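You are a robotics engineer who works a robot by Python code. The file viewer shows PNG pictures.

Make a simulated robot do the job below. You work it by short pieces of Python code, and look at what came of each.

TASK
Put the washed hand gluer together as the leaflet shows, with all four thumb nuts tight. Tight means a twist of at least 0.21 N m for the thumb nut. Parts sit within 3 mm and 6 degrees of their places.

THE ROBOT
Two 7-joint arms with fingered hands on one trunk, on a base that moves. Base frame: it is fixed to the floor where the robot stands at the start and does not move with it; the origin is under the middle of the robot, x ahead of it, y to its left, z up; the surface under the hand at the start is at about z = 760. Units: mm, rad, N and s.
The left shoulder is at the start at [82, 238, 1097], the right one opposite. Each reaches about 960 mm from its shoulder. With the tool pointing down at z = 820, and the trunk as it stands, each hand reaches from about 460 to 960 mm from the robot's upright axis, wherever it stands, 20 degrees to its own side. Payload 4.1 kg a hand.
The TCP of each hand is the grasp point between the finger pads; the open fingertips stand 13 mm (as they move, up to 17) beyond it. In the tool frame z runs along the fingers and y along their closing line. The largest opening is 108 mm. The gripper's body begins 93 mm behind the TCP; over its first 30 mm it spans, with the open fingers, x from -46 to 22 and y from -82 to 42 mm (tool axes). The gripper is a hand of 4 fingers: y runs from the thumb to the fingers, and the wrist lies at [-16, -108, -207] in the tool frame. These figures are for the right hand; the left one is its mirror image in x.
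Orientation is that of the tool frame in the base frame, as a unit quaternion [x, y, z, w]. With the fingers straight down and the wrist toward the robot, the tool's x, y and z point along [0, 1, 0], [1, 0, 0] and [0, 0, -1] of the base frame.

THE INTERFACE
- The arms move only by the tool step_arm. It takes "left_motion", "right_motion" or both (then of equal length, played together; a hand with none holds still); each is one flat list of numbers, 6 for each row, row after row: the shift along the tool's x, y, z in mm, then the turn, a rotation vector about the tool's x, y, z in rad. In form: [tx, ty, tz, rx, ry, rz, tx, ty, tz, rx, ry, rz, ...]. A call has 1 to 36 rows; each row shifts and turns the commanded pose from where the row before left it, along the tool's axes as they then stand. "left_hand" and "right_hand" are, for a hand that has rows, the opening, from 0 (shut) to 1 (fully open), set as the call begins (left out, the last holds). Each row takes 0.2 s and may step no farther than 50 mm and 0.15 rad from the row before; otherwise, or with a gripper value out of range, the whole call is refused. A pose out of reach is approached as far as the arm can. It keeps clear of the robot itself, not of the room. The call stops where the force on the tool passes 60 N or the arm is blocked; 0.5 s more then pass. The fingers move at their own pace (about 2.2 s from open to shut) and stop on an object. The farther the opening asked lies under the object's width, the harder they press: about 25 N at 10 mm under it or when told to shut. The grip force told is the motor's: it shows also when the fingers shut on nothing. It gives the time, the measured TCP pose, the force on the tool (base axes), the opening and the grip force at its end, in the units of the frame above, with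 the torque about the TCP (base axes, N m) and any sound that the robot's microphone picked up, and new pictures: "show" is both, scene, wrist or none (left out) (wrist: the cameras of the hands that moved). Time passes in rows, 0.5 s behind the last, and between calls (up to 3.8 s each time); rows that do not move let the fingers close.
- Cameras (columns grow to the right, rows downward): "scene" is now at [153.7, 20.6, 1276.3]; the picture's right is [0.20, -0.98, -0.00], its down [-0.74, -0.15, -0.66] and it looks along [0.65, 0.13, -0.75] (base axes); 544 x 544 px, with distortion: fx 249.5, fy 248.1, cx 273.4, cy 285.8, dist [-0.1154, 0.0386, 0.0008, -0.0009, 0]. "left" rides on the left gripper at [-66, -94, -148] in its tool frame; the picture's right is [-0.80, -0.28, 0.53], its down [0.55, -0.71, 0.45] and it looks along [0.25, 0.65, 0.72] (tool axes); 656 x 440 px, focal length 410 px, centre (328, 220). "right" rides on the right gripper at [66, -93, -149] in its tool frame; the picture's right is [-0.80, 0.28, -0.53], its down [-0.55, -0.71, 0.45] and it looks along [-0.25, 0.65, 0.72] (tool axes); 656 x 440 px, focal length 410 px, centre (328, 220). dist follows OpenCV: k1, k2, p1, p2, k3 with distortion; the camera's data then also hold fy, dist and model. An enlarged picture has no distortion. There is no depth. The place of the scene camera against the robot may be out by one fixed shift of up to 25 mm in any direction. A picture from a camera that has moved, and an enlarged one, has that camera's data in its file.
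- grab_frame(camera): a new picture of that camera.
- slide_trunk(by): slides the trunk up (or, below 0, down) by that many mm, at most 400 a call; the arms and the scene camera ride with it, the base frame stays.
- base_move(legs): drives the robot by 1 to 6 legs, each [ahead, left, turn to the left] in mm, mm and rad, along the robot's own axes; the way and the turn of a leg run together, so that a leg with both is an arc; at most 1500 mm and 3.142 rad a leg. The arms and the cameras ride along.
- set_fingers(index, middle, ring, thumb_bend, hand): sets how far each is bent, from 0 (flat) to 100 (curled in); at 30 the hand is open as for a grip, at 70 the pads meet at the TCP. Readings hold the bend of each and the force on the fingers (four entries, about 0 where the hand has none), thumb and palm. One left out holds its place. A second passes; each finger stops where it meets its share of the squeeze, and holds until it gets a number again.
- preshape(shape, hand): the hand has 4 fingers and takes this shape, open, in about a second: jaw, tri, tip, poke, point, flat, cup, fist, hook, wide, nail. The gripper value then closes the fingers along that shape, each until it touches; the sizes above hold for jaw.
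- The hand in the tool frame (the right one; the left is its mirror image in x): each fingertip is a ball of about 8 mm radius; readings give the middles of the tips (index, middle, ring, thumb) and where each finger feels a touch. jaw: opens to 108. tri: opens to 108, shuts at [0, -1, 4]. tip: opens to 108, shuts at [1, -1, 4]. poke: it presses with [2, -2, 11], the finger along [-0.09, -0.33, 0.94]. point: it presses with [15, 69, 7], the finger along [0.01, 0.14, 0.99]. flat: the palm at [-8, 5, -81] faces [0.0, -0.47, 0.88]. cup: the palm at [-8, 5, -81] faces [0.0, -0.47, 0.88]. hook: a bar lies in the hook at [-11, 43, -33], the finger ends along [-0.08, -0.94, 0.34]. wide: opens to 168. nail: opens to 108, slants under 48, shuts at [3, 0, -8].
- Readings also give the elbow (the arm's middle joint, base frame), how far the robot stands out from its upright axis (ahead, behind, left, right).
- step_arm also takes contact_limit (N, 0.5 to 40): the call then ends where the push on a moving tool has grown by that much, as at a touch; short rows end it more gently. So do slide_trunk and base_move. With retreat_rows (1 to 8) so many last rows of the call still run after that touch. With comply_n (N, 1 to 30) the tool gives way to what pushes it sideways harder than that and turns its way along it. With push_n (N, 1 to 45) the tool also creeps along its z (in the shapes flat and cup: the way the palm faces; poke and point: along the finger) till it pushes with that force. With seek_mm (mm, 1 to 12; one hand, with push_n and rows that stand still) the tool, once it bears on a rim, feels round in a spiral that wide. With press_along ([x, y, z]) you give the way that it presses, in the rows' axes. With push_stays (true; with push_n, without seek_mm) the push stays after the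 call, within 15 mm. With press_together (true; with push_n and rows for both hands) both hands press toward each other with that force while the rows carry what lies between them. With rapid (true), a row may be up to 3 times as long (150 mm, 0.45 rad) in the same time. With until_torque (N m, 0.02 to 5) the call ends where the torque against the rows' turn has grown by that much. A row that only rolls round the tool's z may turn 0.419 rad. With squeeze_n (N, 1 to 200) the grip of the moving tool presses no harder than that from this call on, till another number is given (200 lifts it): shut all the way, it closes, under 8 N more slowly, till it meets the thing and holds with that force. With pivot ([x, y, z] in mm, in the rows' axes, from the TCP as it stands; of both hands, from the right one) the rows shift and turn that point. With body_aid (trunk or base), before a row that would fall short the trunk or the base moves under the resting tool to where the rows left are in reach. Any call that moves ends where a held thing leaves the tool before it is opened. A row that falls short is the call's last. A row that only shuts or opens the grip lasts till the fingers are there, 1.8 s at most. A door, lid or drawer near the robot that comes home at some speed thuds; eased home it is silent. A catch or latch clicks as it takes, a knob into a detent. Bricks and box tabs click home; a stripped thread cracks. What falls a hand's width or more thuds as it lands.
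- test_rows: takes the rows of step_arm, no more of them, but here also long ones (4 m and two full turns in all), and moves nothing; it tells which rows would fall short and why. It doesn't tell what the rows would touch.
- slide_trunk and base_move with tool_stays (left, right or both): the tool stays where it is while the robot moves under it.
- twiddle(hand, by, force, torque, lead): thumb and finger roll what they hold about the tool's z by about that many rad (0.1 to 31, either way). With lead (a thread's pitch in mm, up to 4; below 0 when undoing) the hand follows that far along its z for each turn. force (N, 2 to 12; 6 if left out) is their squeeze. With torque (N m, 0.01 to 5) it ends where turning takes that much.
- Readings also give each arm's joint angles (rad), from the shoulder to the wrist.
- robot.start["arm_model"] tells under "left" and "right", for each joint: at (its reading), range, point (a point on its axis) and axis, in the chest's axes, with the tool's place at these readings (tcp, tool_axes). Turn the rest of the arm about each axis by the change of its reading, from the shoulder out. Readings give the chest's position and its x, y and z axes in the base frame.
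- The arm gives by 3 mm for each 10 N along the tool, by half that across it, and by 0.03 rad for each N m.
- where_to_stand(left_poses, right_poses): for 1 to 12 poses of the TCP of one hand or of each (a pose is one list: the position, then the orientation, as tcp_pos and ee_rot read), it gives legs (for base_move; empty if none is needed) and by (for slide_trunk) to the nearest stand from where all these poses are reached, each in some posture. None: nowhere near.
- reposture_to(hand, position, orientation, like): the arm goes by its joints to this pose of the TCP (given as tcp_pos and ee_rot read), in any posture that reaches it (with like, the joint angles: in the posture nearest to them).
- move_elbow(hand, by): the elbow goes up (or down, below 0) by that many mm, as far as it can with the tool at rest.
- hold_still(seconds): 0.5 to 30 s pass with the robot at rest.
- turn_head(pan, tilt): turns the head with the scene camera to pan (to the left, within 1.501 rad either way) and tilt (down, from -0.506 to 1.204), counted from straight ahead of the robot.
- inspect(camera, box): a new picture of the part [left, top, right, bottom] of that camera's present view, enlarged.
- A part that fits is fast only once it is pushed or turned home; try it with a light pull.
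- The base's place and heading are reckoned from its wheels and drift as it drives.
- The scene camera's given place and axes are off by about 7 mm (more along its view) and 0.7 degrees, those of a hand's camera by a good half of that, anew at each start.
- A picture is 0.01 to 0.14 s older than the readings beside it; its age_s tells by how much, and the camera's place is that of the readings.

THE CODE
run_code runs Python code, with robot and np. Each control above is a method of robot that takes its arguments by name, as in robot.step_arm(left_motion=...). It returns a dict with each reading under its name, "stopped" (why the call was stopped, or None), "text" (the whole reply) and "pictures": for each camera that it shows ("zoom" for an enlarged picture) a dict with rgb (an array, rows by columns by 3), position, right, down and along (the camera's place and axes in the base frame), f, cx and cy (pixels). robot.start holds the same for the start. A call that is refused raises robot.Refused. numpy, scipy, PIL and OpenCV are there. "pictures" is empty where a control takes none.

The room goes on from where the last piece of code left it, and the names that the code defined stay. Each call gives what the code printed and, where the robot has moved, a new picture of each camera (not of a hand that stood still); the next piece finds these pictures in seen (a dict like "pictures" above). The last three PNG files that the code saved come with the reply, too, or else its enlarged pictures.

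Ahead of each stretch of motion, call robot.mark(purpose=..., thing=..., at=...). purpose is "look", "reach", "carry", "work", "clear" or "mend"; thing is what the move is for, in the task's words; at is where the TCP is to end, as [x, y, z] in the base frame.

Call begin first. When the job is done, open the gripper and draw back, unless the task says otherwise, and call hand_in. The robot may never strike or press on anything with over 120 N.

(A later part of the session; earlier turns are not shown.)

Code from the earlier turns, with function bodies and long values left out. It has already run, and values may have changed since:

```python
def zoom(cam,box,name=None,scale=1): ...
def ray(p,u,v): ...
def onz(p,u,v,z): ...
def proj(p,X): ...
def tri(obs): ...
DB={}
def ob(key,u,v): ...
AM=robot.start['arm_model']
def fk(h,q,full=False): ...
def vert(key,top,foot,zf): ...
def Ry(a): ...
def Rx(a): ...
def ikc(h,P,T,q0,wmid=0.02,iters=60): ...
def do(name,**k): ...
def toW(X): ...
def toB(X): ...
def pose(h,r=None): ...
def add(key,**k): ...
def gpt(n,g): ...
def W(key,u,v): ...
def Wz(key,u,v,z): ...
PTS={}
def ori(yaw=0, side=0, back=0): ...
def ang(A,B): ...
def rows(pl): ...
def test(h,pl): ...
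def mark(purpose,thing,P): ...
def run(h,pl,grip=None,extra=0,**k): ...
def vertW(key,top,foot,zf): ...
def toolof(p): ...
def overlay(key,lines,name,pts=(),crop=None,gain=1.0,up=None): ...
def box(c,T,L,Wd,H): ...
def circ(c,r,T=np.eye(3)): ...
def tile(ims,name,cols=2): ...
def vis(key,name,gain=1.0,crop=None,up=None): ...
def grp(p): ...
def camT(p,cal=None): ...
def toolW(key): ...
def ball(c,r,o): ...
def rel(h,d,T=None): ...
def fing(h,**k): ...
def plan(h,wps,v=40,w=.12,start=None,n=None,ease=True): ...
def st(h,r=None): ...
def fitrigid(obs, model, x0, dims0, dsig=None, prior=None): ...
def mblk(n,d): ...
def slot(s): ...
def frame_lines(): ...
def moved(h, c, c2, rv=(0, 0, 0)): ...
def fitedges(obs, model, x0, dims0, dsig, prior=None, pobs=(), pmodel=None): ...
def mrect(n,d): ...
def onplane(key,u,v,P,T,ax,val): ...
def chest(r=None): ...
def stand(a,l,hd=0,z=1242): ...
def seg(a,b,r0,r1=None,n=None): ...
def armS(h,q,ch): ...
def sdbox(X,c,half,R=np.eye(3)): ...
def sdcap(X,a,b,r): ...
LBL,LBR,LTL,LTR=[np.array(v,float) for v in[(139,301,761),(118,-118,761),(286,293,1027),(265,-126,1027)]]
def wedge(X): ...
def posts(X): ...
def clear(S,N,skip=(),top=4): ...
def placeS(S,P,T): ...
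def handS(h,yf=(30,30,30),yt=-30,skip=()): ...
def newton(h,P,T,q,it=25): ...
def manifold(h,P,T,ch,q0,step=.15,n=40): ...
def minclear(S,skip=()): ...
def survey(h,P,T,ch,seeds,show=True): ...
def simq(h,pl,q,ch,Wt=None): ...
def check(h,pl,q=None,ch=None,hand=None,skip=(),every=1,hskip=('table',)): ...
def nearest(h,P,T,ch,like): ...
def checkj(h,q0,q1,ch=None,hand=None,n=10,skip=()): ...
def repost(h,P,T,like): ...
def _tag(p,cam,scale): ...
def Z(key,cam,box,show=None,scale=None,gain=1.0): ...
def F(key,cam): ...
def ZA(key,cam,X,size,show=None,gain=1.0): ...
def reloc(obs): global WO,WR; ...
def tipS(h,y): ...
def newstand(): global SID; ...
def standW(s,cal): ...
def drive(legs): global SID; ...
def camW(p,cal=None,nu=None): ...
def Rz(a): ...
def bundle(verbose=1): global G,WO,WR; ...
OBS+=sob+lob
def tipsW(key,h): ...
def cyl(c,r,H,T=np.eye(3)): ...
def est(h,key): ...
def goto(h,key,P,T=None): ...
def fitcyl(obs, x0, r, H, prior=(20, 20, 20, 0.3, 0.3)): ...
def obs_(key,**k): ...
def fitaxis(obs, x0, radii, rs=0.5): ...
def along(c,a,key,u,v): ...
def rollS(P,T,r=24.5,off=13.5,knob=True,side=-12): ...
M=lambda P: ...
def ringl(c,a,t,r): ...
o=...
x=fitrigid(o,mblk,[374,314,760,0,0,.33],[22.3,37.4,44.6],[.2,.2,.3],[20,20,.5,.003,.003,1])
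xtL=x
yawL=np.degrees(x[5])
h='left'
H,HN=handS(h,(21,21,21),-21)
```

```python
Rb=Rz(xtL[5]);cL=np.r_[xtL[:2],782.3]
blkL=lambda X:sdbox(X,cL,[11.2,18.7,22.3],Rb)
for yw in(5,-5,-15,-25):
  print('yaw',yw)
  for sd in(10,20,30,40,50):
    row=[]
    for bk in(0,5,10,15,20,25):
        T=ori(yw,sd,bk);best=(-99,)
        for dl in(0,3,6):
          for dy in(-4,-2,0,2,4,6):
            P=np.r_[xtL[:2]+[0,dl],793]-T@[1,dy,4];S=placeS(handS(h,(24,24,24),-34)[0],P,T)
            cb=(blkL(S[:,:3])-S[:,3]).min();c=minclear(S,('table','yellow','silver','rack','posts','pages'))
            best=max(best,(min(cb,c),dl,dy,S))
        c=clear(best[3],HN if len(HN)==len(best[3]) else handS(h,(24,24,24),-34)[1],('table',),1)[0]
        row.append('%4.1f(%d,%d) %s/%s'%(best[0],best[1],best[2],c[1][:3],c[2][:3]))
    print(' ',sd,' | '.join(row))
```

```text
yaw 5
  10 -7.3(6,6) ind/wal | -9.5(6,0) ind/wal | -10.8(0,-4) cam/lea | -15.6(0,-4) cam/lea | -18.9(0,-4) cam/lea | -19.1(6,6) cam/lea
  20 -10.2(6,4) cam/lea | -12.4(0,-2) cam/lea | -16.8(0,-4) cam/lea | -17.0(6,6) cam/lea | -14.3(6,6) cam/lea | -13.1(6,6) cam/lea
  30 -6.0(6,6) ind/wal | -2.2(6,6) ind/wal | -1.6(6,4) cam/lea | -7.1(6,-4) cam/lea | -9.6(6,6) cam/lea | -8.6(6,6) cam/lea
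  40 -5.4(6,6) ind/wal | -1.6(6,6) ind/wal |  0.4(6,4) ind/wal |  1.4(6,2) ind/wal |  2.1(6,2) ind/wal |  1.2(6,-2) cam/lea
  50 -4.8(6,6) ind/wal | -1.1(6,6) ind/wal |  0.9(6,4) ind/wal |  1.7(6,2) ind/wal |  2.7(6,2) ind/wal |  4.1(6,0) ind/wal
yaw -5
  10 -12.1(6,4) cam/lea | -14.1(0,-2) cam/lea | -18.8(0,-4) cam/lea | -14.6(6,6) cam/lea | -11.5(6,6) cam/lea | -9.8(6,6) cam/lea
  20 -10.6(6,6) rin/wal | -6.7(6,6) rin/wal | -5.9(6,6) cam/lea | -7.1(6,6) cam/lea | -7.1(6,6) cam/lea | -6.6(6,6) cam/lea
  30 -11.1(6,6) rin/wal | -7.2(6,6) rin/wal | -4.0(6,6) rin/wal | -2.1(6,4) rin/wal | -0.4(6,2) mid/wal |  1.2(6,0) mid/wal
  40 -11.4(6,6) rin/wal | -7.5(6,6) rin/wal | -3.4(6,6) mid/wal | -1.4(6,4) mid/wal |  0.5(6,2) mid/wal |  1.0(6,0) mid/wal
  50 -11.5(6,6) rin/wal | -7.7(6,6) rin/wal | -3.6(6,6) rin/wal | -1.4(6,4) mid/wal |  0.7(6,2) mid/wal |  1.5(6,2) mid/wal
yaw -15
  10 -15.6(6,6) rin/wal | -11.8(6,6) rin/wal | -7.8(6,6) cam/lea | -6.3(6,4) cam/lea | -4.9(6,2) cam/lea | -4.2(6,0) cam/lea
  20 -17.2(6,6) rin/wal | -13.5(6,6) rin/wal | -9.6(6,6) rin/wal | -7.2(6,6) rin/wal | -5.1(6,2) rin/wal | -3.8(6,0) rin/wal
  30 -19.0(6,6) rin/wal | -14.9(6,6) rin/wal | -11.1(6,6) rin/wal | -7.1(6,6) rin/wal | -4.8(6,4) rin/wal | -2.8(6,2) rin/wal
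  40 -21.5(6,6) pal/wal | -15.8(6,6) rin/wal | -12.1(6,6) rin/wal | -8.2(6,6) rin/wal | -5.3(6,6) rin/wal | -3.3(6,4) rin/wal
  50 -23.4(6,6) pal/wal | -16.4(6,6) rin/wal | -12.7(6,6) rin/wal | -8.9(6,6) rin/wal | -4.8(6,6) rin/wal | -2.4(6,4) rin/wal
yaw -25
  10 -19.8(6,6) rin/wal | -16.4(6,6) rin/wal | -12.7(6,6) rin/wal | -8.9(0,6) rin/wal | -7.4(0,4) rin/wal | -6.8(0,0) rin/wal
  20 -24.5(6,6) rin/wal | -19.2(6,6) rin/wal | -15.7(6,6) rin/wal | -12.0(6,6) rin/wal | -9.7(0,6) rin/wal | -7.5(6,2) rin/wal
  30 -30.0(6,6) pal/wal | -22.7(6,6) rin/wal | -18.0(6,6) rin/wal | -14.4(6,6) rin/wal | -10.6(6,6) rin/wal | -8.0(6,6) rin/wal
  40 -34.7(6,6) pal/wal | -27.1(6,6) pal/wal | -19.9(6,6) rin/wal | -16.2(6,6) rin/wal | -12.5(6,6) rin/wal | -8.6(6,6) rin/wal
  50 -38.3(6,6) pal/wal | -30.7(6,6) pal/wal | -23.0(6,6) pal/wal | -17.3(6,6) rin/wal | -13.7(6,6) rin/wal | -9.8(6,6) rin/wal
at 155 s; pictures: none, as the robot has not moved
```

```python
def triS(h,yf,yt):
    S,N=handS(h,(yf,yf,30),yt,skip=('ring',));sg=1 if h=='right' else -1
    ex=np.array(seg((-33,29,-85),(-30,18,-42),12,10)+seg((-30,18,-42),(-28,-8,-44),10,9),float);ex[:,0]*=sg
    return np.r_[S,ex],N+['curled']*len(ex)
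SK=('table','yellow','silver','rack','posts')
nA=PTS['nutA'].copy();nB=PTS['nutB'].copy();print(nA,nB)
H,HN=triS('left',61,-35)
for bk in(0,4,8):
  print('back',bk)
  for sd in(-8,-11,-14,-17,-20):
    row=[]
    for yw in(-80,-85,-90,-95,-100,-105):
        T=ori(yw,sd,bk);d=Rz(np.radians(yw))[:,0];P=np.r_[nB[:2],772]+d*25-T@[0,61,4]
        c=clear(placeS(H,P,T),HN,SK,2);row.append('%3d %s/%s %3d %s/%s'%(c[0][0],c[0][1][:3],c[0][2][:3],c[1][0],c[1][1][:3],c[1][2][:3]))
    print(' ',sd,'|'.join(row))
```

```text
[368.07 185.01 773.98] [371.02  93.69 773.91]
back 0
  -8 -20 cam/wed   3 cam/lea|-10 cam/wed   2 pal/wal|  0 cam/wed   0 pal/wal| -7 pal/wal   2 cur/wal|-15 pal/wal   0 cur/wal|-25 pal/wal  -4 cur/wal
  -11 -22 cam/wed  -1 cam/lea|-11 cam/wed   7 pal/wal| -2 cam/wed   5 pal/wal|  1 pal/wal   5 cur/wal| -7 pal/wal   2 cur/wal|-15 pal/wal  -1 cur/wal
  -14 -24 cam/wed  -5 cam/lea|-12 cam/wed   4 cam/lea| -2 cam/wed   9 cur/wal|  7 cur/wal   8 cam/wed|  1 pal/wal   5 cur/wal| -8 pal/wal   2 cur/wal
  -17 -25 cam/wed  -8 cam/lea|-13 cam/wed   1 cam/lea| -2 cam/wed  10 cam/lea|  8 cam/wed  10 cur/wal|  8 cur/wal   8 pal/wal|  0 pal/wal   4 cur/wal
  -20 -27 cam/wed -11 cam/lea|-14 cam/wed  -2 cam/lea| -3 cam/wed   7 cam/lea|  8 cam/wed  13 cur/wal| 11 cur/wal  15 thu/wal|  7 cur/wal   8 pal/wal
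back 4
  -8  -9 cam/wed   4 pal/wal|  1 cam/wed   2 pal/wal|  0 pal/wal   3 cur/wal| -9 pal/wal   1 cur/wal|-18 pal/wal  -2 cur/wal|-31 pal/wal  -5 cur/wal
  -11 -11 cam/wed   4 cam/lea|  0 cam/wed   7 pal/wal|  5 pal/wal   6 cur/wal| -1 pal/wal   4 cur/wal|-10 pal/wal   1 cur/wal|-21 pal/wal  -3 cur/wal
  -14 -13 cam/wed   1 cam/lea| -1 cam/wed  10 cur/wal|  8 cur/wal   9 cam/wed|  6 cur/wal   6 pal/wal| -3 pal/wal   3 cur/wal|-12 pal/wal   0 cur/wal
  -17 -14 cam/wed  -2 cam/lea| -2 cam/wed   8 cam/lea|  9 cam/wed  11 cur/wal|  9 cur/wal  13 pal/wal|  4 pal/wal   6 cur/wal| -5 pal/wal   2 cur/wal
  -20 -15 cam/wed  -4 cam/lea| -3 cam/wed   5 cam/lea|  8 cam/wed  13 cur/wal| 12 cur/wal  19 cam/wed|  8 cur/wal  12 pal/wal|  2 pal/wal   5 cur/wal
back 8
  -8   1 cam/wed   5 pal/wal|  2 pal/wal   5 cur/wal| -1 pal/wal   3 cur/wal|-11 pal/wal   1 cur/wal|-21 pal/wal  -3 cur/wal|-36 pal/wal  -7 cur/wal
  -11  -1 cam/wed   9 pal/wal|  7 cur/wal   7 pal/wal|  4 pal/wal   5 cur/wal| -4 pal/wal   3 cur/wal|-14 pal/wal  -1 cur/wal|-26 pal/wal  -5 cur/wal
  -14  -2 cam/wed   8 cam/lea|  9 cam/wed  10 cur/wal|  7 cur/wal   9 pal/wal|  3 pal/wal   5 cur/wal| -7 pal/wal   2 cur/wal|-17 pal/wal  -2 cur/wal
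  -17  -3 cam/wed   5 cam/lea|  8 cam/wed  12 cur/wal| 10 cur/wal  14 pal/wal|  8 cur/wal  10 pal/wal|  0 pal/wal   4 cur/wal|-10 pal/wal   0 cur/wal
  -20  -5 cam/wed   3 cam/lea|  8 cam/wed  13 cam/lea| 12 cur/wal  19 cam/wed| 10 cur/wal  16 thu/wal|  6 cur/wal   7 pal/wal| -3 pal/wal   2 cur/wal
at 155 s; pictures: none, as the robot has not moved
```

```python
import time
lo,hi=np.array(AM['left']['range']).T
SK2=('yellow','silver','rack','posts')
def bestarm(h,P,T,ch,seeds):
    b=(-99,None,None)
    for q0 in seeds:
        for q in manifold(h,P,T,ch,np.array(q0,float),step=.2,n=12):
            S,N,_,_=armS(h,q,ch);m=np.minimum(q-lo,hi-q).min();c=minclear(S,SK2)
            s=min(c,60*1.0)-(0 if m>.1 else 200*(.1-m))
            if s>b[0]:b=(s,q,clear(S,N,SK2,1)[0])
    return b
seeds=[(.8,1.0,.1,1.0,1.4,-1.0,.4),(1.,.6,-.5,1.2,0,-1.,1.)]
t0=time.time()
for st_ in[(-433,7,-30,1242),(-420,200,-30,1242),(-420,200,-30,1100),(-400,300,-45,1242),(-400,300,-45,1100)]:
    ch=stand(*st_);print(st_)
    for yw,sd,bk in[(-92,-16,4),(-90,-16,10),(-88,-16,18),(-88,-16,25)]:
        T=ori(yw,sd,bk);d=Rz(np.radians(yw))[:,0];P=np.r_[nB[:2],772]+d*25-T@[0,61,4]
        b=bestarm('left',P,T,ch,seeds);print('   ',(yw,sd,bk),np.round(P),round(b[0]),b[1],b[2],clear(placeS(H,P,T),HN,SK,1))
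print(time.time()-t0)
```

```text
(-433, 7, -30, 1242)
    (-92, -16, 4) [372. 130. 772.] -9 [ 0.96  1.23 -1.54  1.18  2.75 -0.54 -1.87] (-9, 'fore', 'leaflet') [(9, 'curled', 'wall')]
    (-90, -16, 10) [373. 129. 766.] 1 [ 0.42  1.   -0.67  0.84 -0.82  0.88  1.13] (1, 'fore', 'leaflet') [(9, 'curled', 'wall')]
    (-88, -16, 18) [374. 128. 758.] 6 [ 0.47  1.02 -0.93  0.78 -0.36  0.89  0.87] (6, 'fore', 'leaflet') [(8, 'curled', 'wall')]
    (-88, -16, 25) [376. 126. 751.] 4 [ 0.53  0.96 -1.1   0.61 -0.08  1.05  0.69] (4, 'fore', 'leaflet') [(6, 'curled', 'wall')]
(-420, 200, -30, 1242)
    (-92, -16, 4) [372. 130. 772.] -16 [ 1.24  0.95 -1.84  1.23  2.71 -0.26 -1.56] (-16, 'fore', 'leaflet') [(9, 'curled', 'wall')]
    (-90, -16, 10) [373. 129. 766.] 27 [ 0.71  0.9  -1.12  0.95 -0.72  0.54  1.34] (27, 'wrist', 'wall') [(9, 'curled', 'wall')]
    (-88, -16, 18) [374. 128. 758.] 26 [ 0.5   0.61 -0.29  0.79 -1.35  0.89  1.32] (26, 'wrist', 'wall') [(8, 'curled', 'wall')]
    (-88, -16, 25) [376. 126. 751.] 17 [ 0.52  0.48  0.    0.64 -1.44  1.05  1.12] (17, 'wrist', 'wall') [(6, 'curled', 'wall')]
(-420, 200, -30, 1100)
    (-92, -16, 4) [372. 130. 772.] -27 [ 1.62  1.09 -2.1   1.48  2.77 -0.26 -1.41] (-25, 'fore', 'leaflet') [(9, 'curled', 'wall')]
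    (-90, -16, 10) [373. 129. 766.] -32 [ 1.42  1.18 -1.83  1.52  2.57 -0.26 -1.33] (-32, 'fore', 'leaflet') [(9, 'curled', 'wall')]
    (-88, -16, 18) [374. 128. 758.] -16 [ 1.14  1.21 -1.46  1.49  2.52 -0.32 -1.41] (-16, 'fore', 'leaflet') [(8, 'curled', 'wall')]
    (-88, -16, 25) [376. 126. 751.] 19 [ 0.65  1.02 -0.89  1.15 -0.61  0.63  1.3 ] (19, 'wrist', 'wall') [(6, 'curled', 'wall')]
(-400, 300, -45, 1242)
    (-92, -16, 4) [372. 130. 772.] 25 [ 0.83  1.18 -1.59  1.32 -0.16  0.14  1.18] (25, 'fore', 'leaflet') [(9, 'curled', 'wall')]
    (-90, -16, 10) [373. 129. 766.] 28 [ 0.57  1.11 -1.16  1.21 -0.54  0.27  1.36] (28, 'wrist', 'wall') [(9, 'curled', 'wall')]
    (-88, -16, 18) [374. 128. 758.] 26 [ 0.36  0.95 -0.7   1.1  -0.77  0.44  1.32] (26, 'wrist', 'wall') [(8, 'curled', 'wall')]
    (-88, -16, 25) [376. 126. 751.] 19 [ 0.27  0.63 -0.06  0.93 -1.28  0.82  1.29] (19, 'wrist', 'wall') [(6, 'curled', 'wall')]
(-400, 300, -45, 1100)
    (-92, -16, 4) [372. 130. 772.] 1 [ 1.39  1.39 -2.09  1.71  0.56  0.02  0.7 ] (1, 'fore', 'leaflet') [(9, 'curled', 'wall')]
    (-90, -16, 10) [373. 129. 766.] 25 [ 1.09  1.42 -1.74  1.64  0.19  0.09  0.97] (25, 'wrist', 'wall') [(9, 'curled', 'wall')]
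    (-88, -16, 18) [374. 128. 758.] 26 [ 0.64  1.35 -1.16  1.5  -0.31  0.23  1.3 ] (26, 'wrist', 'wall') [(8, 'curled', 'wall')]
    (-88, -16, 25) [376. 126. 751.] 17 [ 0.77  1.39 -1.13  1.61  2.64 -0.21 -1.55] (17, 'wrist', 'wall') [(6, 'curled', 'wall')]
1.990508794784546
at 155 s; pictures: none, as the robot has not moved
```

```python
T=ori(-95,-18,2);d=Rz(np.radians(-95))[:,0];P=np.r_[nB[:2],771]+d*25-T@[0,61,4];print(P,clear(placeS(H,P,T),HN,SK,3))
for st_ in[(-400,300,-45,1242),(-400,400,-45,1242),(-400,400,-30,1242),(-400,500,-30,1242),(-400,500,-45,1242),(-350,400,-30,1242),(-350,450,-45,1242)]:
    ch=stand(*st_);print(st_)
    for q0 in[(.6,1.1,-1.1,1.2,-.5,.3,1.3)]:
        M=manifold('left',P,T,ch,np.array(q0),step=.2,n=25)
        out=[]
        for q in M[::2]:
            S,N,_,_=armS('left',q,ch);out.append('%d:%d(q6 %.1f)'%(S[5,2],minclear(S,SK2),q[5]))
        print('   ',' '.join(out))
F('sc','scene')
for uv in[(92,358),(110,318),(145,230),(0,326),(106,324)]:print(Wz('sc',*uv,760))
```

```text
[373.59 129.7  772.78] [(11, 'curled', 'wall'), (13, 'cam', 'wedge'), (16, 'palm', 'wall')]
(-400, 300, -45, 1242)
    925:-35(q6 -1.2) 951:-35(q6 -1.1) 992:-34(q6 -0.9) 1039:-35(q6 -0.7) 1086:-35(q6 -0.5) 1127:-36(q6 -0.4) 1157:-38(q6 -0.2) 1174:-32(q6 -0.1) 1179:-19(q6 -0.0) 1178:-4(q6 0.0) 1173:10(q6 0.1) 1165:22(q6 0.1) 1153:20(q6 0.2) 1137:7(q6 0.3) 1115:-2(q6 0.4) 1087:-8(q6 0.5) 1053:-10(q6 0.6) 1017:-10(q6 0.8) 982:-7(q6 0.9) 951:-3(q6 1.1) 930:3(q6 1.2) 920:-13(q6 1.4) 922:-32(q6 1.5)
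(-400, 400, -45, 1242)
    946:-34(q6 -1.1) 969:-35(q6 -1.0) 1005:-36(q6 -0.8) 1047:-37(q6 -0.6) 1090:-38(q6 -0.5) 1128:-36(q6 -0.3) 1156:-32(q6 -0.2) 1170:-20(q6 -0.1) 1173:-5(q6 -0.0) 1170:9(q6 0.0) 1164:22(q6 0.1) 1155:21(q6 0.2) 1142:7(q6 0.2) 1125:-3(q6 0.3) 1103:-11(q6 0.4) 1076:-14(q6 0.5) 1046:-15(q6 0.7) 1015:-14(q6 0.8) 986:-10(q6 0.9) 963:-5(q6 1.0) 948:1(q6 1.2) 944:-2(q6 1.3) 950:-21(q6 1.3)
(-400, 400, -30, 1242)
    1207:-36(q6 0.3) 1192:-27(q6 0.2) 1178:-12(q6 0.2) 1165:1(q6 0.2) 1151:12(q6 0.3) 1136:20(q6 0.3) 1120:16(q6 0.4) 1103:7(q6 0.4) 1086:2(q6 0.5) 1070:0(q6 0.6) 1053:-1(q6 0.7) 1038:0(q6 0.8) 1023:1(q6 0.9) 1010:4(q6 0.9) 1001:8(q6 1.0) 998:-3(q6 1.1)
(-400, 500, -30, 1242)
    
(-400, 500, -45, 1242)
    1018:-35(q6 -0.8) 1050:-36(q6 -0.6) 1087:-37(q6 -0.5) 1124:-37(q6 -0.3) 1158:-37(q6 -0.2) 1179:-36(q6 -0.0) 1180:-25(q6 0.0) 1174:-10(q6 0.1) 1166:5(q6 0.1) 1157:17(q6 0.2) 1145:24(q6 0.2) 1132:11(q6 0.3) 1116:1(q6 0.3) 1099:-5(q6 0.4) 1082:-9(q6 0.5) 1064:-10(q6 0.6) 1045:-10(q6 0.7) 1028:-9(q6 0.8) 1012:-5(q6 0.9) 999:0(q6 1.0) 992:5(q6 1.0)
(-350, 400, -30, 1242)
    955:-34(q6 -1.1) 974:-36(q6 -1.0) 1006:-38(q6 -0.8) 1046:-37(q6 -0.6) 1089:-35(q6 -0.5) 1128:-31(q6 -0.3) 1154:-22(q6 -0.2) 1166:-8(q6 -0.1) 1168:6(q6 -0.0) 1166:20(q6 0.0) 1160:24(q6 0.1) 1150:9(q6 0.2) 1137:-3(q6 0.2) 1118:-12(q6 0.3) 1094:-17(q6 0.4) 1067:-19(q6 0.6) 1037:-18(q6 0.7) 1009:-16(q6 0.8) 984:-11(q6 0.9) 966:-5(q6 1.0) 956:2(q6 1.1) 957:-2(q6 1.2)
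(-350, 450, -45, 1242)
    931:-35(q6 -1.3) 929:-36(q6 -1.2) 943:-38(q6 -1.1) 973:-36(q6 -0.9) 1012:-32(q6 -0.7) 1056:-29(q6 -0.6) 1096:-22(q6 -0.4) 1129:-12(q6 -0.3) 1151:0(q6 -0.2) 1163:14(q6 -0.1) 1169:19(q6 -0.1) 1170:9(q6 -0.0) 1167:0(q6 0.1) 1160:-11(q6 0.1) 1146:-21(q6 0.2) 1124:-27(q6 0.3) 1094:-29(q6 0.4) 1058:-28(q6 0.6) 1022:-26(q6 0.7) 987:-22(q6 0.9) 959:-16(q6 1.0) 939:-9(q6 1.1) 931:0(q6 1.2) 936:-4(q6 1.3)
[-131.47  519.32  760.  ]
[ -3.07 513.91 760.  ]
[396.9  526.84 760.  ]
[-37.19 865.42 760.  ]
[-23.97 518.94 760.  ]
at 155 s; pictures: none, as the robot has not moved
```

```python
def mani(P,T,ch,q0=(.6,1.1,-1.1,1.2,-.5,.3,1.3),ev=2):
    M=manifold('left',P,T,ch,np.array(q0),step=.2,n=25);out=[]
    if M and armS('left',M[0],ch)[0][5,1]>armS('left',M[-1],ch)[0][5,1]:M=M[::-1]
    for q in M[::ev]:
        S,N,_,_=armS('left',q,ch);c=clear(S,N,SK2,1)[0];out.append('%d/%d:%d%s'%(S[5,1],S[5,2],c[0],c[2][0]))
    print('     ',' '.join(out));return M
for st_ in[(-400,200,-30,1242),(-400,300,-30,1242),(-400,300,-30,1120),(-400,300,-45,1120)]:
    ch=stand(*st_);print(st_)
    for nm,yw,sd,bk in[('B',-88,-16,15),('B',-86,-18,25),('B',-84,-20,35),('A',-90,-18,3),('A',-85,-22,6),('T',-75,-16,5)]:
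        T=ori(yw,sd,bk);d=Rz(np.radians(yw))[:,0]
        P={'B':np.r_[nB[:2],771]+d*25-T@[0,55,4],'A':np.r_[nA[:2],770]-T@[0,0,4],'T':np.r_[xtL[:2],795]-T@[0,0,4]}[nm]
        print('  ',nm,(yw,sd,bk));mani(P,T,ch,ev=3)
```

```text
(-400, 200, -30, 1242)
   B (-88, -16, 15)
      232/953:-32l 293/931:-30l 356/931:-2l 410/949:22w 450/980:21w 474/1017:26w 484/1053:29w 486/1085:27w 481/1113:17l 472/1140:-2l 451/1170:-21l 406/1207:-31l
   B (-86, -18, 25)
      224/966:-33l 274/938:-34l 329/927:-8l 380/932:17l 423/950:26t 455/976:26t 475/1006:27t 486/1037:27w 487/1070:25w 478/1104:14l 453/1142:0l 403/1178:-11l
   B (-84, -20, 35)
      237/975:-35l 274/949:-31l 315/936:-17t 354/933:-18t 390/940:-18t 421/954:-16t 447/974:-13t 466/1002:-7t 473/1035:3t 466/1072:17t 439/1111:19l 389/1140:4l
   A (-90, -18, 3)
      268/930:-11l 345/918:8l 418/934:7l 477/972:7l 512/1023:6l 525/1074:7l 523/1116:7l 516/1147:9l 509/1169:11l 503/1184:4l 498/1194:-23l 499/1195:-44l 521/1159:-43l 536/1097:-43l 524/1025:-45l
   A (-85, -22, 6)
      233/932:-13l 311/908:-6l 393/911:-7l 465/942:-8l 514/993:-8l 536/1049:-8l 539/1095:-7l 535/1124:-6l 532/1138:-4l 533/1144:-3l 537/1139:-25l 545/1116:-36l 549/1064:-39l 526/995:-38l 464/933:-36l 373/903:-41l
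   T (-75, -16, 5)
      298/928:33s 379/911:34s 463/924:36s 536/964:27p 585/1023:16p 607/1082:37s 610/1129:36s 606/1161:34s 600/1183:32s 597/1196:31s 595/1204:30s 598/1200:32s 612/1166:33s 619/1104:34s 595/1025:35s 530/952:35l
(-400, 300, -30, 1242)
   B (-88, -16, 15)
      310/963:-24l 365/947:-2l 417/950:22w 458/969:17w 485/997:17w 500/1028:23w 506/1058:29w 506/1084:27w 502/1107:20l 495/1129:-1l 477/1156:-20l 430/1195:-31l
   B (-86, -18, 25)
      301/972:-25l 347/950:-6l 393/943:18l 433/949:26t 465/964:26t 489/985:26t 504/1010:27t 512/1037:27w 512/1064:25w 503/1095:15l 476/1134:1l 422/1170:-8l
   B (-84, -20, 35)
      311/981:-24l 345/961:-15t 378/951:-16t 407/950:-17t 433/954:-17t 457/964:-15t 478/979:-12t 494/1002:-5t 500/1032:7t 491/1068:21t 460/1105:22l 407/1132:8l
   A (-90, -18, 3)
      353/936:8l 424/932:7l 485/955:6l 528/996:6l 548/1046:6l 550/1093:6l 543/1129:7l 535/1152:9l 531/1166:11l 530/1173:5l 535/1169:-24l 552/1137:-44l 563/1076:-43l 548/1008:-43l 496/952:-44l
   A (-85, -22, 6)
      318/934:-5l 394/916:-7l 468/927:-8l 525/964:-8l 558/1017:-9l 565/1071:-9l 559/1113:-8l 553/1132:-7l 553/1138:-5l 558/1135:-2l 566/1119:-18l 575/1083:-38l 571/1025:-38l 536/963:-39l 467/921:-37l 380/914:-42l
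   T (-75, -16, 5)
      369/924:34s 454/911:36s 538/928:30p 605/974:-20p 644/1036:17p 656/1097:27w 650/1143:34w 643/1170:36s 640/1181:33s 641/1184:31s 648/1175:30s 658/1149:31s 665/1098:32s 650/1027:25p 596/957:26p 508/914:34l
(-400, 300, -30, 1120)
   B (-88, -16, 15)
      283/861:-36l 352/837:-5l 423/841:2w 482/870:-5w 523/916:-8w 542/968:-5w 545/1014:4w 541/1048:22w 536/1073:28w 531/1091:25w 526/1105:7l 521/1115:-13l 530/1100:-23l 554/1033:-22l 552/957:-23l 515/886:-24l
   B (-86, -18, 25)
      259/874:-36l 320/837:-18l 388/823:5t 454/834:10w 506/865:7w 539/907:5p 555/948:-19p 560/982:-7p 560/1009:17p 557/1031:25w 552/1053:18l 534/1088:4l 485/1140:-3l 410/1178:-13l
   B (-84, -20, 35)
      246/892:-40l 295/849:-29l 354/823:-20t 416/817:-19t 472/831:-19t 514/859:-20t 542/892:-20t 556/925:-18t 563/956:-24p 563/987:-5p 554/1024:22w 524/1074:22w 467/1121:20l
   A (-90, -18, 3)
      346/834:7l 427/833:6l 499/863:4w 551/918:-7p 577/984:-12p 579/1046:-4w 569/1096:3w 555/1130:6l 546/1150:8l 540/1162:11l 540/1166:6l 550/1156:-21l 574/1111:-40l 591/1044:-45l 583/965:-43l
   A (-85, -22, 6)
      327/824:-7l 414/815:-8l 496/840:-9l 557/896:-9l 589/967:-24p 593/1036:-9l 580/1092:-9l 566/1125:-9l 562/1136:-7l 564/1137:-5l 572/1127:-2l 586/1102:-13l 601/1054:-33l 602/984:-36l 574/904:-38l 506/838:-39l 411/811:-37l
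   T (-75, -16, 5)
      365/827:10t 456/815:-2t 548/838:16p 623/894:-40p 667/969:-21p 681/1042:15w 675/1099:18w 662/1139:27w 651/1164:37s 646/1177:34s 646/1180:32s 653/1172:30s 668/1147:31s 683/1102:31s 690/1037:31p 670/952:-27p 607/868:7p
(-400, 300, -45, 1120)
   B (-88, -16, 15)
      229/840:-36l 307/810:-29l 392/808:-9t 469/839:-8w 524/894:-12w 550/958:-16p 554/1012:-2w 549/1049:15w 545/1072:28w 541/1086:26w 541/1093:14l 545/1087:-5l 558/1050:-15l 564/980:-19l 537/896:-22l 468/828:-30l
   B (-86, -18, 25)
      212/850:-33l 283/810:-38l 365/794:-23t 445/808:-9t 510/849:3w 548/902:-8p 564/950:-31p 567/985:-9p 567/1009:14p 566/1027:25w 564/1042:15l 560/1055:1l 546/1084:-3l 512/1130:-3l 462/1170:-8l
   B (-84, -20, 35)
      191/876:-34l 246/827:-38l 317/796:-28t 394/789:-34t 465/807:-20t 518/843:-19t 549/885:-20t 565/921:-25p 571/952:-35p 572/981:-13p 566/1015:20p 546/1059:22w 510/1103:21l 457/1141:18l
   A (-90, -18, 3)
      278/818:-22l 367/804:-14t 457/823:6t 531/877:-2w 575/952:-37p 586/1027:-7w 578/1084:-3w 564/1122:6l 553/1147:7l 547/1160:9l 546/1165:12l 552/1160:-1l 566/1139:-24l 583/1100:-39l 596/1038:-45l 584/950:-43l 529/863:-43l
   A (-85, -22, 6)
      328/791:-38l 438/796:-38l 535/848:-39l 593/934:-37l 607/1019:-38l 598/1078:-24l 585/1112:-5l 573/1133:-3l 565/1143:-6l 561/1145:-8l 565/1134:-9l 580/1103:-9l 595/1050:-9l 594/974:-22p 561/889:-9l 490/823:-9l 398/792:-25t
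   T (-75, -16, 5)
      325/812:-5t 421/797:-20t 521/819:1t 608/879:-31p 663/967:-21p 676/1058:17w 665/1121:24w 653/1154:37w 645/1171:36s 642/1180:33s 644/1181:31s 651/1172:30s 663/1150:31s 680/1099:31s 680/1001:7p 631/895:-13p 536/820:2t
at 155 s; pictures: none, as the robot has not moved
```

```python
Z('fl','scene',[0,300,340,500],'a.png',gain=1.4)
```

```text
at 155 s; pictures: a.png
```

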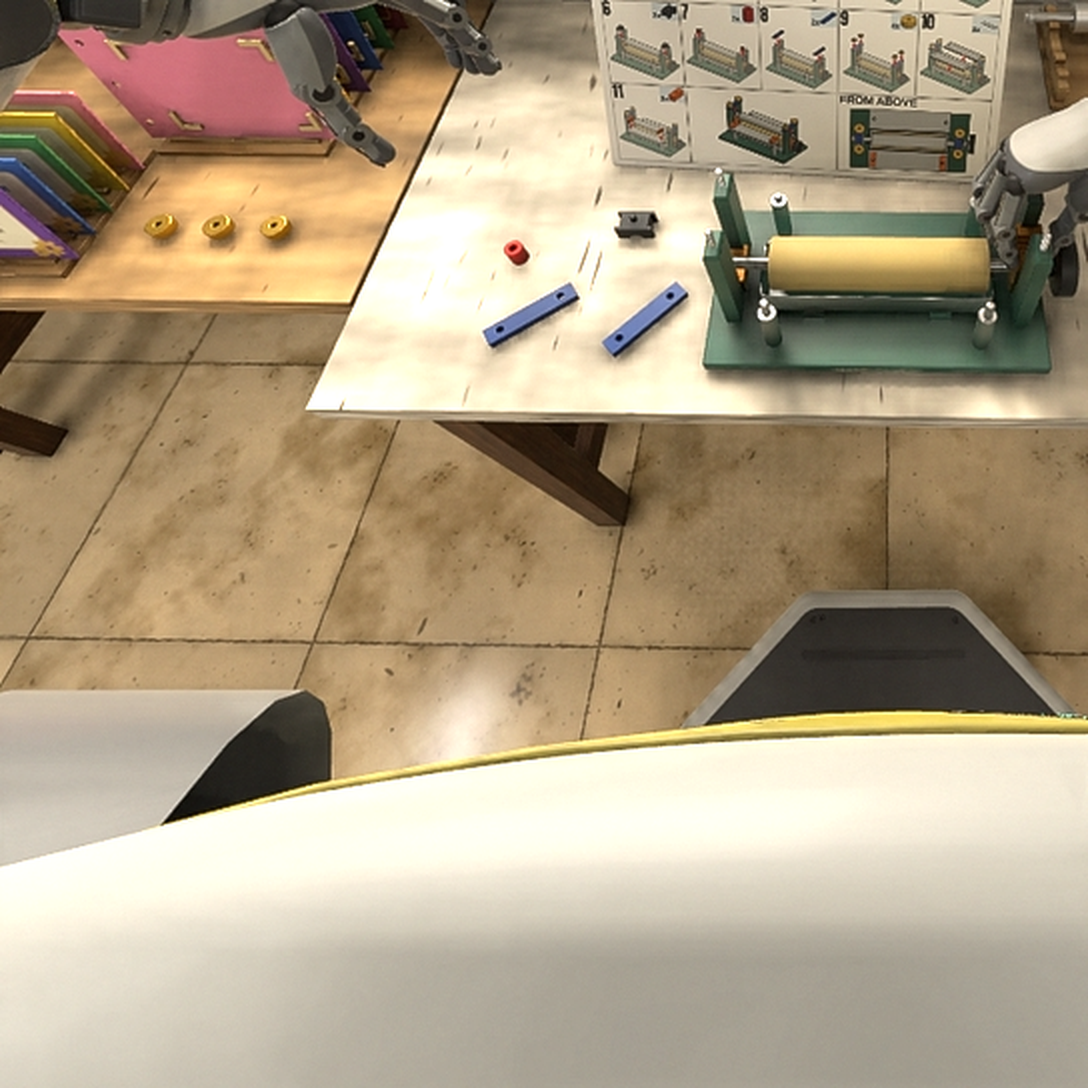

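```python
print(Wz('fl',597,524,0),Wz('fl',624,524,0),[Wz('fl',*uv,200) for uv in[(806,592),(962,592),(688,724)]])
ch4=stand(-400,200,-30,1243)
def armrange(P,T,ch,z0=1000,z1=1110):
    M=manifold('left',P,T,ch,np.array((.6,1.1,-1.1,1.2,-.5,.3,1.3)),step=.2,n=25);o=[]
    for q in M:
        S,N,_,_=armS('left',q,ch)
        if z0<S[5,2]<z1 and S[5,1]>400 and q[5]>-.05:o.append((clear(S,N,SK2,1)[0],q,S[5,:3]))
    return o
Ht,HtN=tipS('left',30)
print('nutA')
for bk in(3,6):
 for yw in(-85,-90,-95):
  row=[]
  for sd in(-10,-13,-16):
    T=ori(yw,sd,bk);P=np.r_[nA[:2],770]-T@[0,0,4];o=armrange(P,T,ch4);c=clear(placeS(Ht,P,T),HtN,SK,1)[0]
    row.append('%d: hand %s arm %s'%(sd,c,min(x[0] for x in o) if o else None))
  print(bk,yw,' | '.join(row))
Ht,HtN=tipS('left',36)
print('tall')
for yw in(-71,-78):
  row=[]
  for sd in(-8,-12,-16,-20):
    T=ori(yw,sd,0);P=np.r_[xtL[:2],795]-T@[0,0,4];o=armrange(P,T,ch4,1040,1160);c=clear(placeS(Ht,P,T),HtN,SK,1)[0]
    row.append('%d: hand %s arm %s'%(sd,c,min(x[0] for x in o) if o else None))
  print(yw,' | '.join(row))
```

```text
[-88.97 505.12   0.  ] [-88.71 457.1    0.  ] [array([-214.78,  110.11,  200.  ]), array([-213.57, -117.05,  200.  ]), array([-369.97,  258.02,  200.  ])]
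nutA
3 -85 -10: hand (6, 'palm', 'wall') arm (3, 'wrist', 'wall') | -13: hand (7, 'cam', 'leaflet') arm (11, 'wrist', 'leaflet') | -16: hand (3, 'cam', 'leaflet') arm (3, 'wrist', 'leaflet')
3 -90 -10: hand (7, 'palm', 'wall') arm (-4, 'wrist', 'wall') | -13: hand (11, 'curled', 'wall') arm (5, 'wrist', 'wall') | -16: hand (11, 'cam', 'leaflet') arm (12, 'wrist', 'leaflet')
3 -95 -10: hand (3, 'palm', 'wall') arm (-11, 'wrist', 'wall') | -13: hand (11, 'palm', 'wall') arm (-3, 'wrist', 'wall') | -16: hand (15, 'curled', 'wall') arm (6, 'wrist', 'wall')
6 -85 -10: hand (6, 'palm', 'wall') arm (7, 'wrist', 'wall') | -13: hand (10, 'cam', 'leaflet') arm (15, 'wrist', 'wall') | -16: hand (7, 'cam', 'leaflet') arm (8, 'wrist', 'leaflet')
6 -90 -10: hand (7, 'palm', 'wall') arm (-1, 'wrist', 'wall') | -13: hand (11, 'curled', 'wall') arm (8, 'wrist', 'wall') | -16: hand (14, 'curled', 'wall') arm (16, 'wrist', 'wall')
6 -95 -10: hand (2, 'palm', 'wall') arm (-9, 'wrist', 'wall') | -13: hand (10, 'palm', 'wall') arm (-1, 'wrist', 'wall') | -16: hand (15, 'curled', 'wall') arm (8, 'wrist', 'wall')
tall
-71 -8: hand (-9, 'palm', 'wall') arm (10, 'wrist', 'sill') | -12: hand (-2, 'palm', 'wall') arm (23, 'wrist', 'sill') | -16: hand (3, 'curled', 'wall') arm (31, 'wrist', 'sill') | -20: hand (6, 'curled', 'wall') arm (33, 'wrist', 'sill')
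-78 -8: hand (-7, 'palm', 'wall') arm (1, 'wrist', 'sill') | -12: hand (0, 'palm', 'wall') arm (12, 'wrist', 'sill') | -16: hand (4, 'curled', 'wall') arm (25, 'wrist', 'sill') | -20: hand (8, 'curled', 'wall') arm (37, 'elbow', 'pages')
at 155 s; pictures: none, as the robot has not moved
```

```python
h='left'
TT=ori(-78,-21,0);PT=np.r_[xtL[:2],795]-TT@[0,0,4]
TA=ori(-89,-15.5,5);PA=np.r_[nA[:2],770]-TA@[0,0,4]
TB=ori(-86,-16,18);PB=np.r_[nB[:2]+[0,-24],772]-TB@[0,55,4]
X1=np.array([120,410,PT[2]]);XA=np.array([215,400,PA[2]]);XB=np.array([215,455,PA[2]])
P0=np.array([250,430,870.])
segs=[('toT',[(PT+[-25,25,50],TT),(PT+[-5,0,35],TT),(PT,TT)]),
('T>X1',[(PT+[-3,2,12],TT),(PT+[-40,65,22],TT),(X1+[40,0,22],ori(-88,-21)),(X1,ori(-90,-21))]),
('X1>A',[(X1+[0,0,35],ori(-90,-21)),((300,410,820),TA),((358,320,795),TA),(PA+[0,15,17],TA),(PA,TA)]),
('A>XA',[(PA+[0,10,10],TA),((360,320,790),TA),((310,395,790),TA),(XA+[10,0,10],TA),(XA,TA)]),
('XA>B',[(XA+[0,0,25],TA),((310,390,800),TB),((362,300,790),TB),(PB+[0,30,25],TB),(PB,TB)]),
('rake',[(PB+[0,100,0],TB)])]
def simall(q0,ch,verbose=False):
    s=(P0,TT);q=q0;res=[]
    for nm,w in segs:
        pl=plan(h,w,v=25,start=s);Q=simq(h,pl,q,ch);q=Q[-1];s=pl[-1]
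        c=[clear(*armS(h,qq,ch)[:2],SK2,1)[0] for qq in Q];i=int(np.argmin([x[0] for x in c]))
        ch_=min(clear(placeS(Ht,P,T),HtN,SK,1)[0] for P,T in pl)
        res.append('%s %s lim %.2f |q6| %.2f elz %d'%(nm,c[i],np.minimum(Q-lo,hi-Q).min(),np.abs(Q[:,5]).min(),armS(h,q,ch)[0][5,2])+(' hand %s'%(ch_,) if verbose else ''))
    return res
M=manifold(h,P0,TT,ch4,np.array((.6,1.1,-1.1,1.2,-.5,.3,1.3)),step=.3,n=25)
for j,q in enumerate(M):
    S=armS(h,q,ch4)[0]
    if S[5,2]>1020 and S[5,1]>450:print(j,q,np.round(S[5,:3]))
```

```text
6 [-0.38  1.03  0.19  2.14  1.15 -0.94 -0.71] [-126.  698. 1061.]
7 [-0.43  1.2   0.1   2.14  1.15 -0.74 -0.61] [-109.  718. 1117.]
8 [-0.46  1.36 -0.01  2.13  1.13 -0.56 -0.49] [ -88.  726. 1171.]
9 [-0.46  1.5  -0.13  2.13  1.05 -0.39 -0.35] [ -68.  724. 1215.]
10 [-0.44  1.59 -0.25  2.11  0.93 -0.27 -0.18] [ -52.  718. 1244.]
11 [-0.39  1.65 -0.36  2.1   0.76 -0.18  0.  ] [ -41.  712. 1262.]
12 [-0.34  1.69 -0.46  2.07  0.58 -0.12  0.19] [ -35.  708. 1271.]
13 [-0.3   1.71 -0.54  2.04  0.38 -0.07  0.39] [ -30.  705. 1276.]
14 [-0.27  1.71 -0.59  2.    0.18 -0.03  0.59] [ -28.  703. 1278.]
15 [-0.25  1.71 -0.61  1.96 -0.03  0.01  0.8 ] [ -27.  703. 1278.]
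16 [-0.25  1.71 -0.6   1.92 -0.23  0.05  1.01] [ -27.  703. 1275.]
17 [-0.26  1.69 -0.56  1.87 -0.44  0.09  1.21] [ -29.  704. 1270.]
18 [-0.29  1.67 -0.5   1.83 -0.65  0.14  1.4 ] [ -32.  707. 1263.]
19 [-0.33  1.63 -0.4   1.8  -0.84  0.21  1.58] [ -38.  710. 1251.]
20 [-0.37  1.57 -0.29  1.77 -1.04  0.29  1.74] [ -47.  715. 1234.]
21 [-0.4   1.49 -0.16  1.76 -1.22  0.4   1.86] [ -60.  720. 1207.]
22 [-0.41  1.37 -0.02  1.75 -1.38  0.54  1.94] [ -77.  721. 1170.]
23 [-0.39  1.23  0.11  1.74 -1.53  0.71  1.98] [ -95.  716. 1124.]
24 [-0.35  1.07  0.24  1.75 -1.65  0.89  1.97] [-112.  700. 1074.]
25 [-0.3   0.91  0.36  1.75 -1.77  1.07  1.94] [-123.  673. 1025.]
at 155 s; pictures: none, as the robot has not moved
```

```python
for j in(7,10,14,18,20,22,23,24):
    print(j,M[j]);print('   '+'\n   '.join(simall(M[j],ch4,j==22)))
```

```text
7 [-0.43  1.2   0.1   2.14  1.15 -0.74 -0.61]
   toT (28, 'wrist', 'sill') lim 0.38 |q6| 0.74 elz 1028
   T>X1 (28, 'wrist', 'leaflet') lim 0.22 |q6| 0.60 elz 1110
   X1>A (-43, 'wrist', 'leaflet') lim 0.16 |q6| 0.57 elz 1022
   A>XA (-43, 'wrist', 'leaflet') lim 0.55 |q6| 0.60 elz 1107
   XA>B (-36, 'fore', 'leaflet') lim 0.52 |q6| 0.60 elz 999
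   rake (-33, 'fore', 'leaflet') lim 1.10 |q6| 0.67 elz 1012
10 [-0.44  1.59 -0.25  2.11  0.93 -0.27 -0.18]
   toT (27, 'wrist', 'sill') lim 0.40 |q6| 0.27 elz 1097
   T>X1 (34, 'wrist', 'sill') lim 0.26 |q6| 0.27 elz 1184
   X1>A (1, 'wrist', 'leaflet') lim 0.20 |q6| 0.05 elz 1193
   A>XA (1, 'wrist', 'leaflet') lim 0.56 |q6| 0.16 elz 1242
   XA>B (-10, 'wrist', 'pages') lim 0.53 |q6| 0.17 elz 1130
   rake (-3, 'fore', 'leaflet') lim 0.85 |q6| 0.27 elz 1152
14 [-0.27  1.71 -0.59  2.    0.18 -0.03  0.59]
   toT (27, 'wrist', 'sill') lim 0.51 |q6| 0.03 elz 1197
   T>X1 (32, 'wrist', 'sill') lim 0.38 |q6| 0.04 elz 1212
   X1>A (-9, 'wrist', 'pages') lim 0.32 |q6| 0.01 elz 1155
   A>XA (-11, 'wrist', 'pages') lim 0.72 |q6| 0.23 elz 1201
   XA>B (-27, 'fore', 'pages') lim 0.69 |q6| 0.23 elz 1083
   rake (28, 'fore', 'leaflet') lim 1.13 |q6| 0.34 elz 1096
18 [-0.29  1.67 -0.5   1.83 -0.65  0.14  1.4 ]
   toT (29, 'wrist', 'sill') lim 0.68 |q6| 0.14 elz 1165
   T>X1 (-1, 'wrist', 'pages') lim 0.53 |q6| 0.09 elz 1208
   X1>A (-20, 'wrist', 'pages') lim 0.47 |q6| 0.08 elz 1087
   A>XA (-30, 'fore', 'pages') lim 0.89 |q6| 0.43 elz 1143
   XA>B (-42, 'wrist', 'pages') lim 0.86 |q6| 0.43 elz 1027
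   rake (31, 'elbow', 'pages') lim 0.97 |q6| 0.54 elz 1034
20 [-0.37  1.57 -0.29  1.77 -1.04  0.29  1.74]
   toT (16, 'wrist', 'sill') lim 0.74 |q6| 0.29 elz 1113
   T>X1 (1, 'wrist', 'pages') lim 0.58 |q6| 0.21 elz 1189
   X1>A (-20, 'wrist', 'pages') lim 0.49 |q6| 0.20 elz 1056
   A>XA (-33, 'fore', 'pages') lim 0.90 |q6| 0.56 elz 1110
   XA>B (-48, 'fore', 'pages') lim 0.87 |q6| 0.56 elz 1006
   rake (31, 'elbow', 'pages') lim 0.94 |q6| 0.64 elz 1012
22 [-0.41  1.37 -0.02  1.75 -1.38  0.54  1.94]
   toT (14, 'wrist', 'sill') lim 0.75 |q6| 0.54 elz 1065 hand (9, 'curled', 'wall')
   T>X1 (6, 'wrist', 'pages') lim 0.54 |q6| 0.45 elz 1140 hand (9, 'curled', 'wall')
   X1>A (-19, 'wrist', 'pages') lim 0.48 |q6| 0.44 elz 1029 hand (9, 'cam', 'leaflet')
   A>XA (-33, 'wrist', 'pages') lim 0.87 |q6| 0.71 elz 1073 hand (9, 'cam', 'leaflet')
   XA>B (-48, 'fore', 'pages') lim 0.85 |q6| 0.71 elz 987 hand (3, 'palm', 'pages')
   rake (32, 'wrist', 'wall') lim 0.92 |q6| 0.73 elz 993 hand (11, 'curled', 'wall')
23 [-0.39  1.23  0.11  1.74 -1.53  0.71  1.98]
   toT (15, 'wrist', 'sill') lim 0.76 |q6| 0.71 elz 1040
   T>X1 (7, 'wrist', 'pages') lim 0.54 |q6| 0.61 elz 1101
   X1>A (-19, 'wrist', 'pages') lim 0.50 |q6| 0.61 elz 1013
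   A>XA (-35, 'fore', 'pages') lim 0.86 |q6| 0.81 elz 1049
   XA>B (-50, 'fore', 'pages') lim 0.85 |q6| 0.79 elz 977
   rake (31, 'wrist', 'wall') lim 0.91 |q6| 0.79 elz 982
24 [-0.35  1.07  0.24  1.75 -1.65  0.89  1.97]
   toT (17, 'wrist', 'sill') lim 0.77 |q6| 0.88 elz 1012
   T>X1 (7, 'wrist', 'pages') lim 0.56 |q6| 0.78 elz 1057
   X1>A (-18, 'wrist', 'pages') lim 0.53 |q6| 0.78 elz 995
   A>XA (-36, 'fore', 'pages') lim 0.87 |q6| 0.93 elz 1020
   XA>B (-49, 'fore', 'pages') lim 0.86 |q6| 0.86 elz 965
   rake (30, 'wrist', 'wall') lim 0.91 |q6| 0.86 elz 970
at 155 s; pictures: none, as the robot has not moved
```

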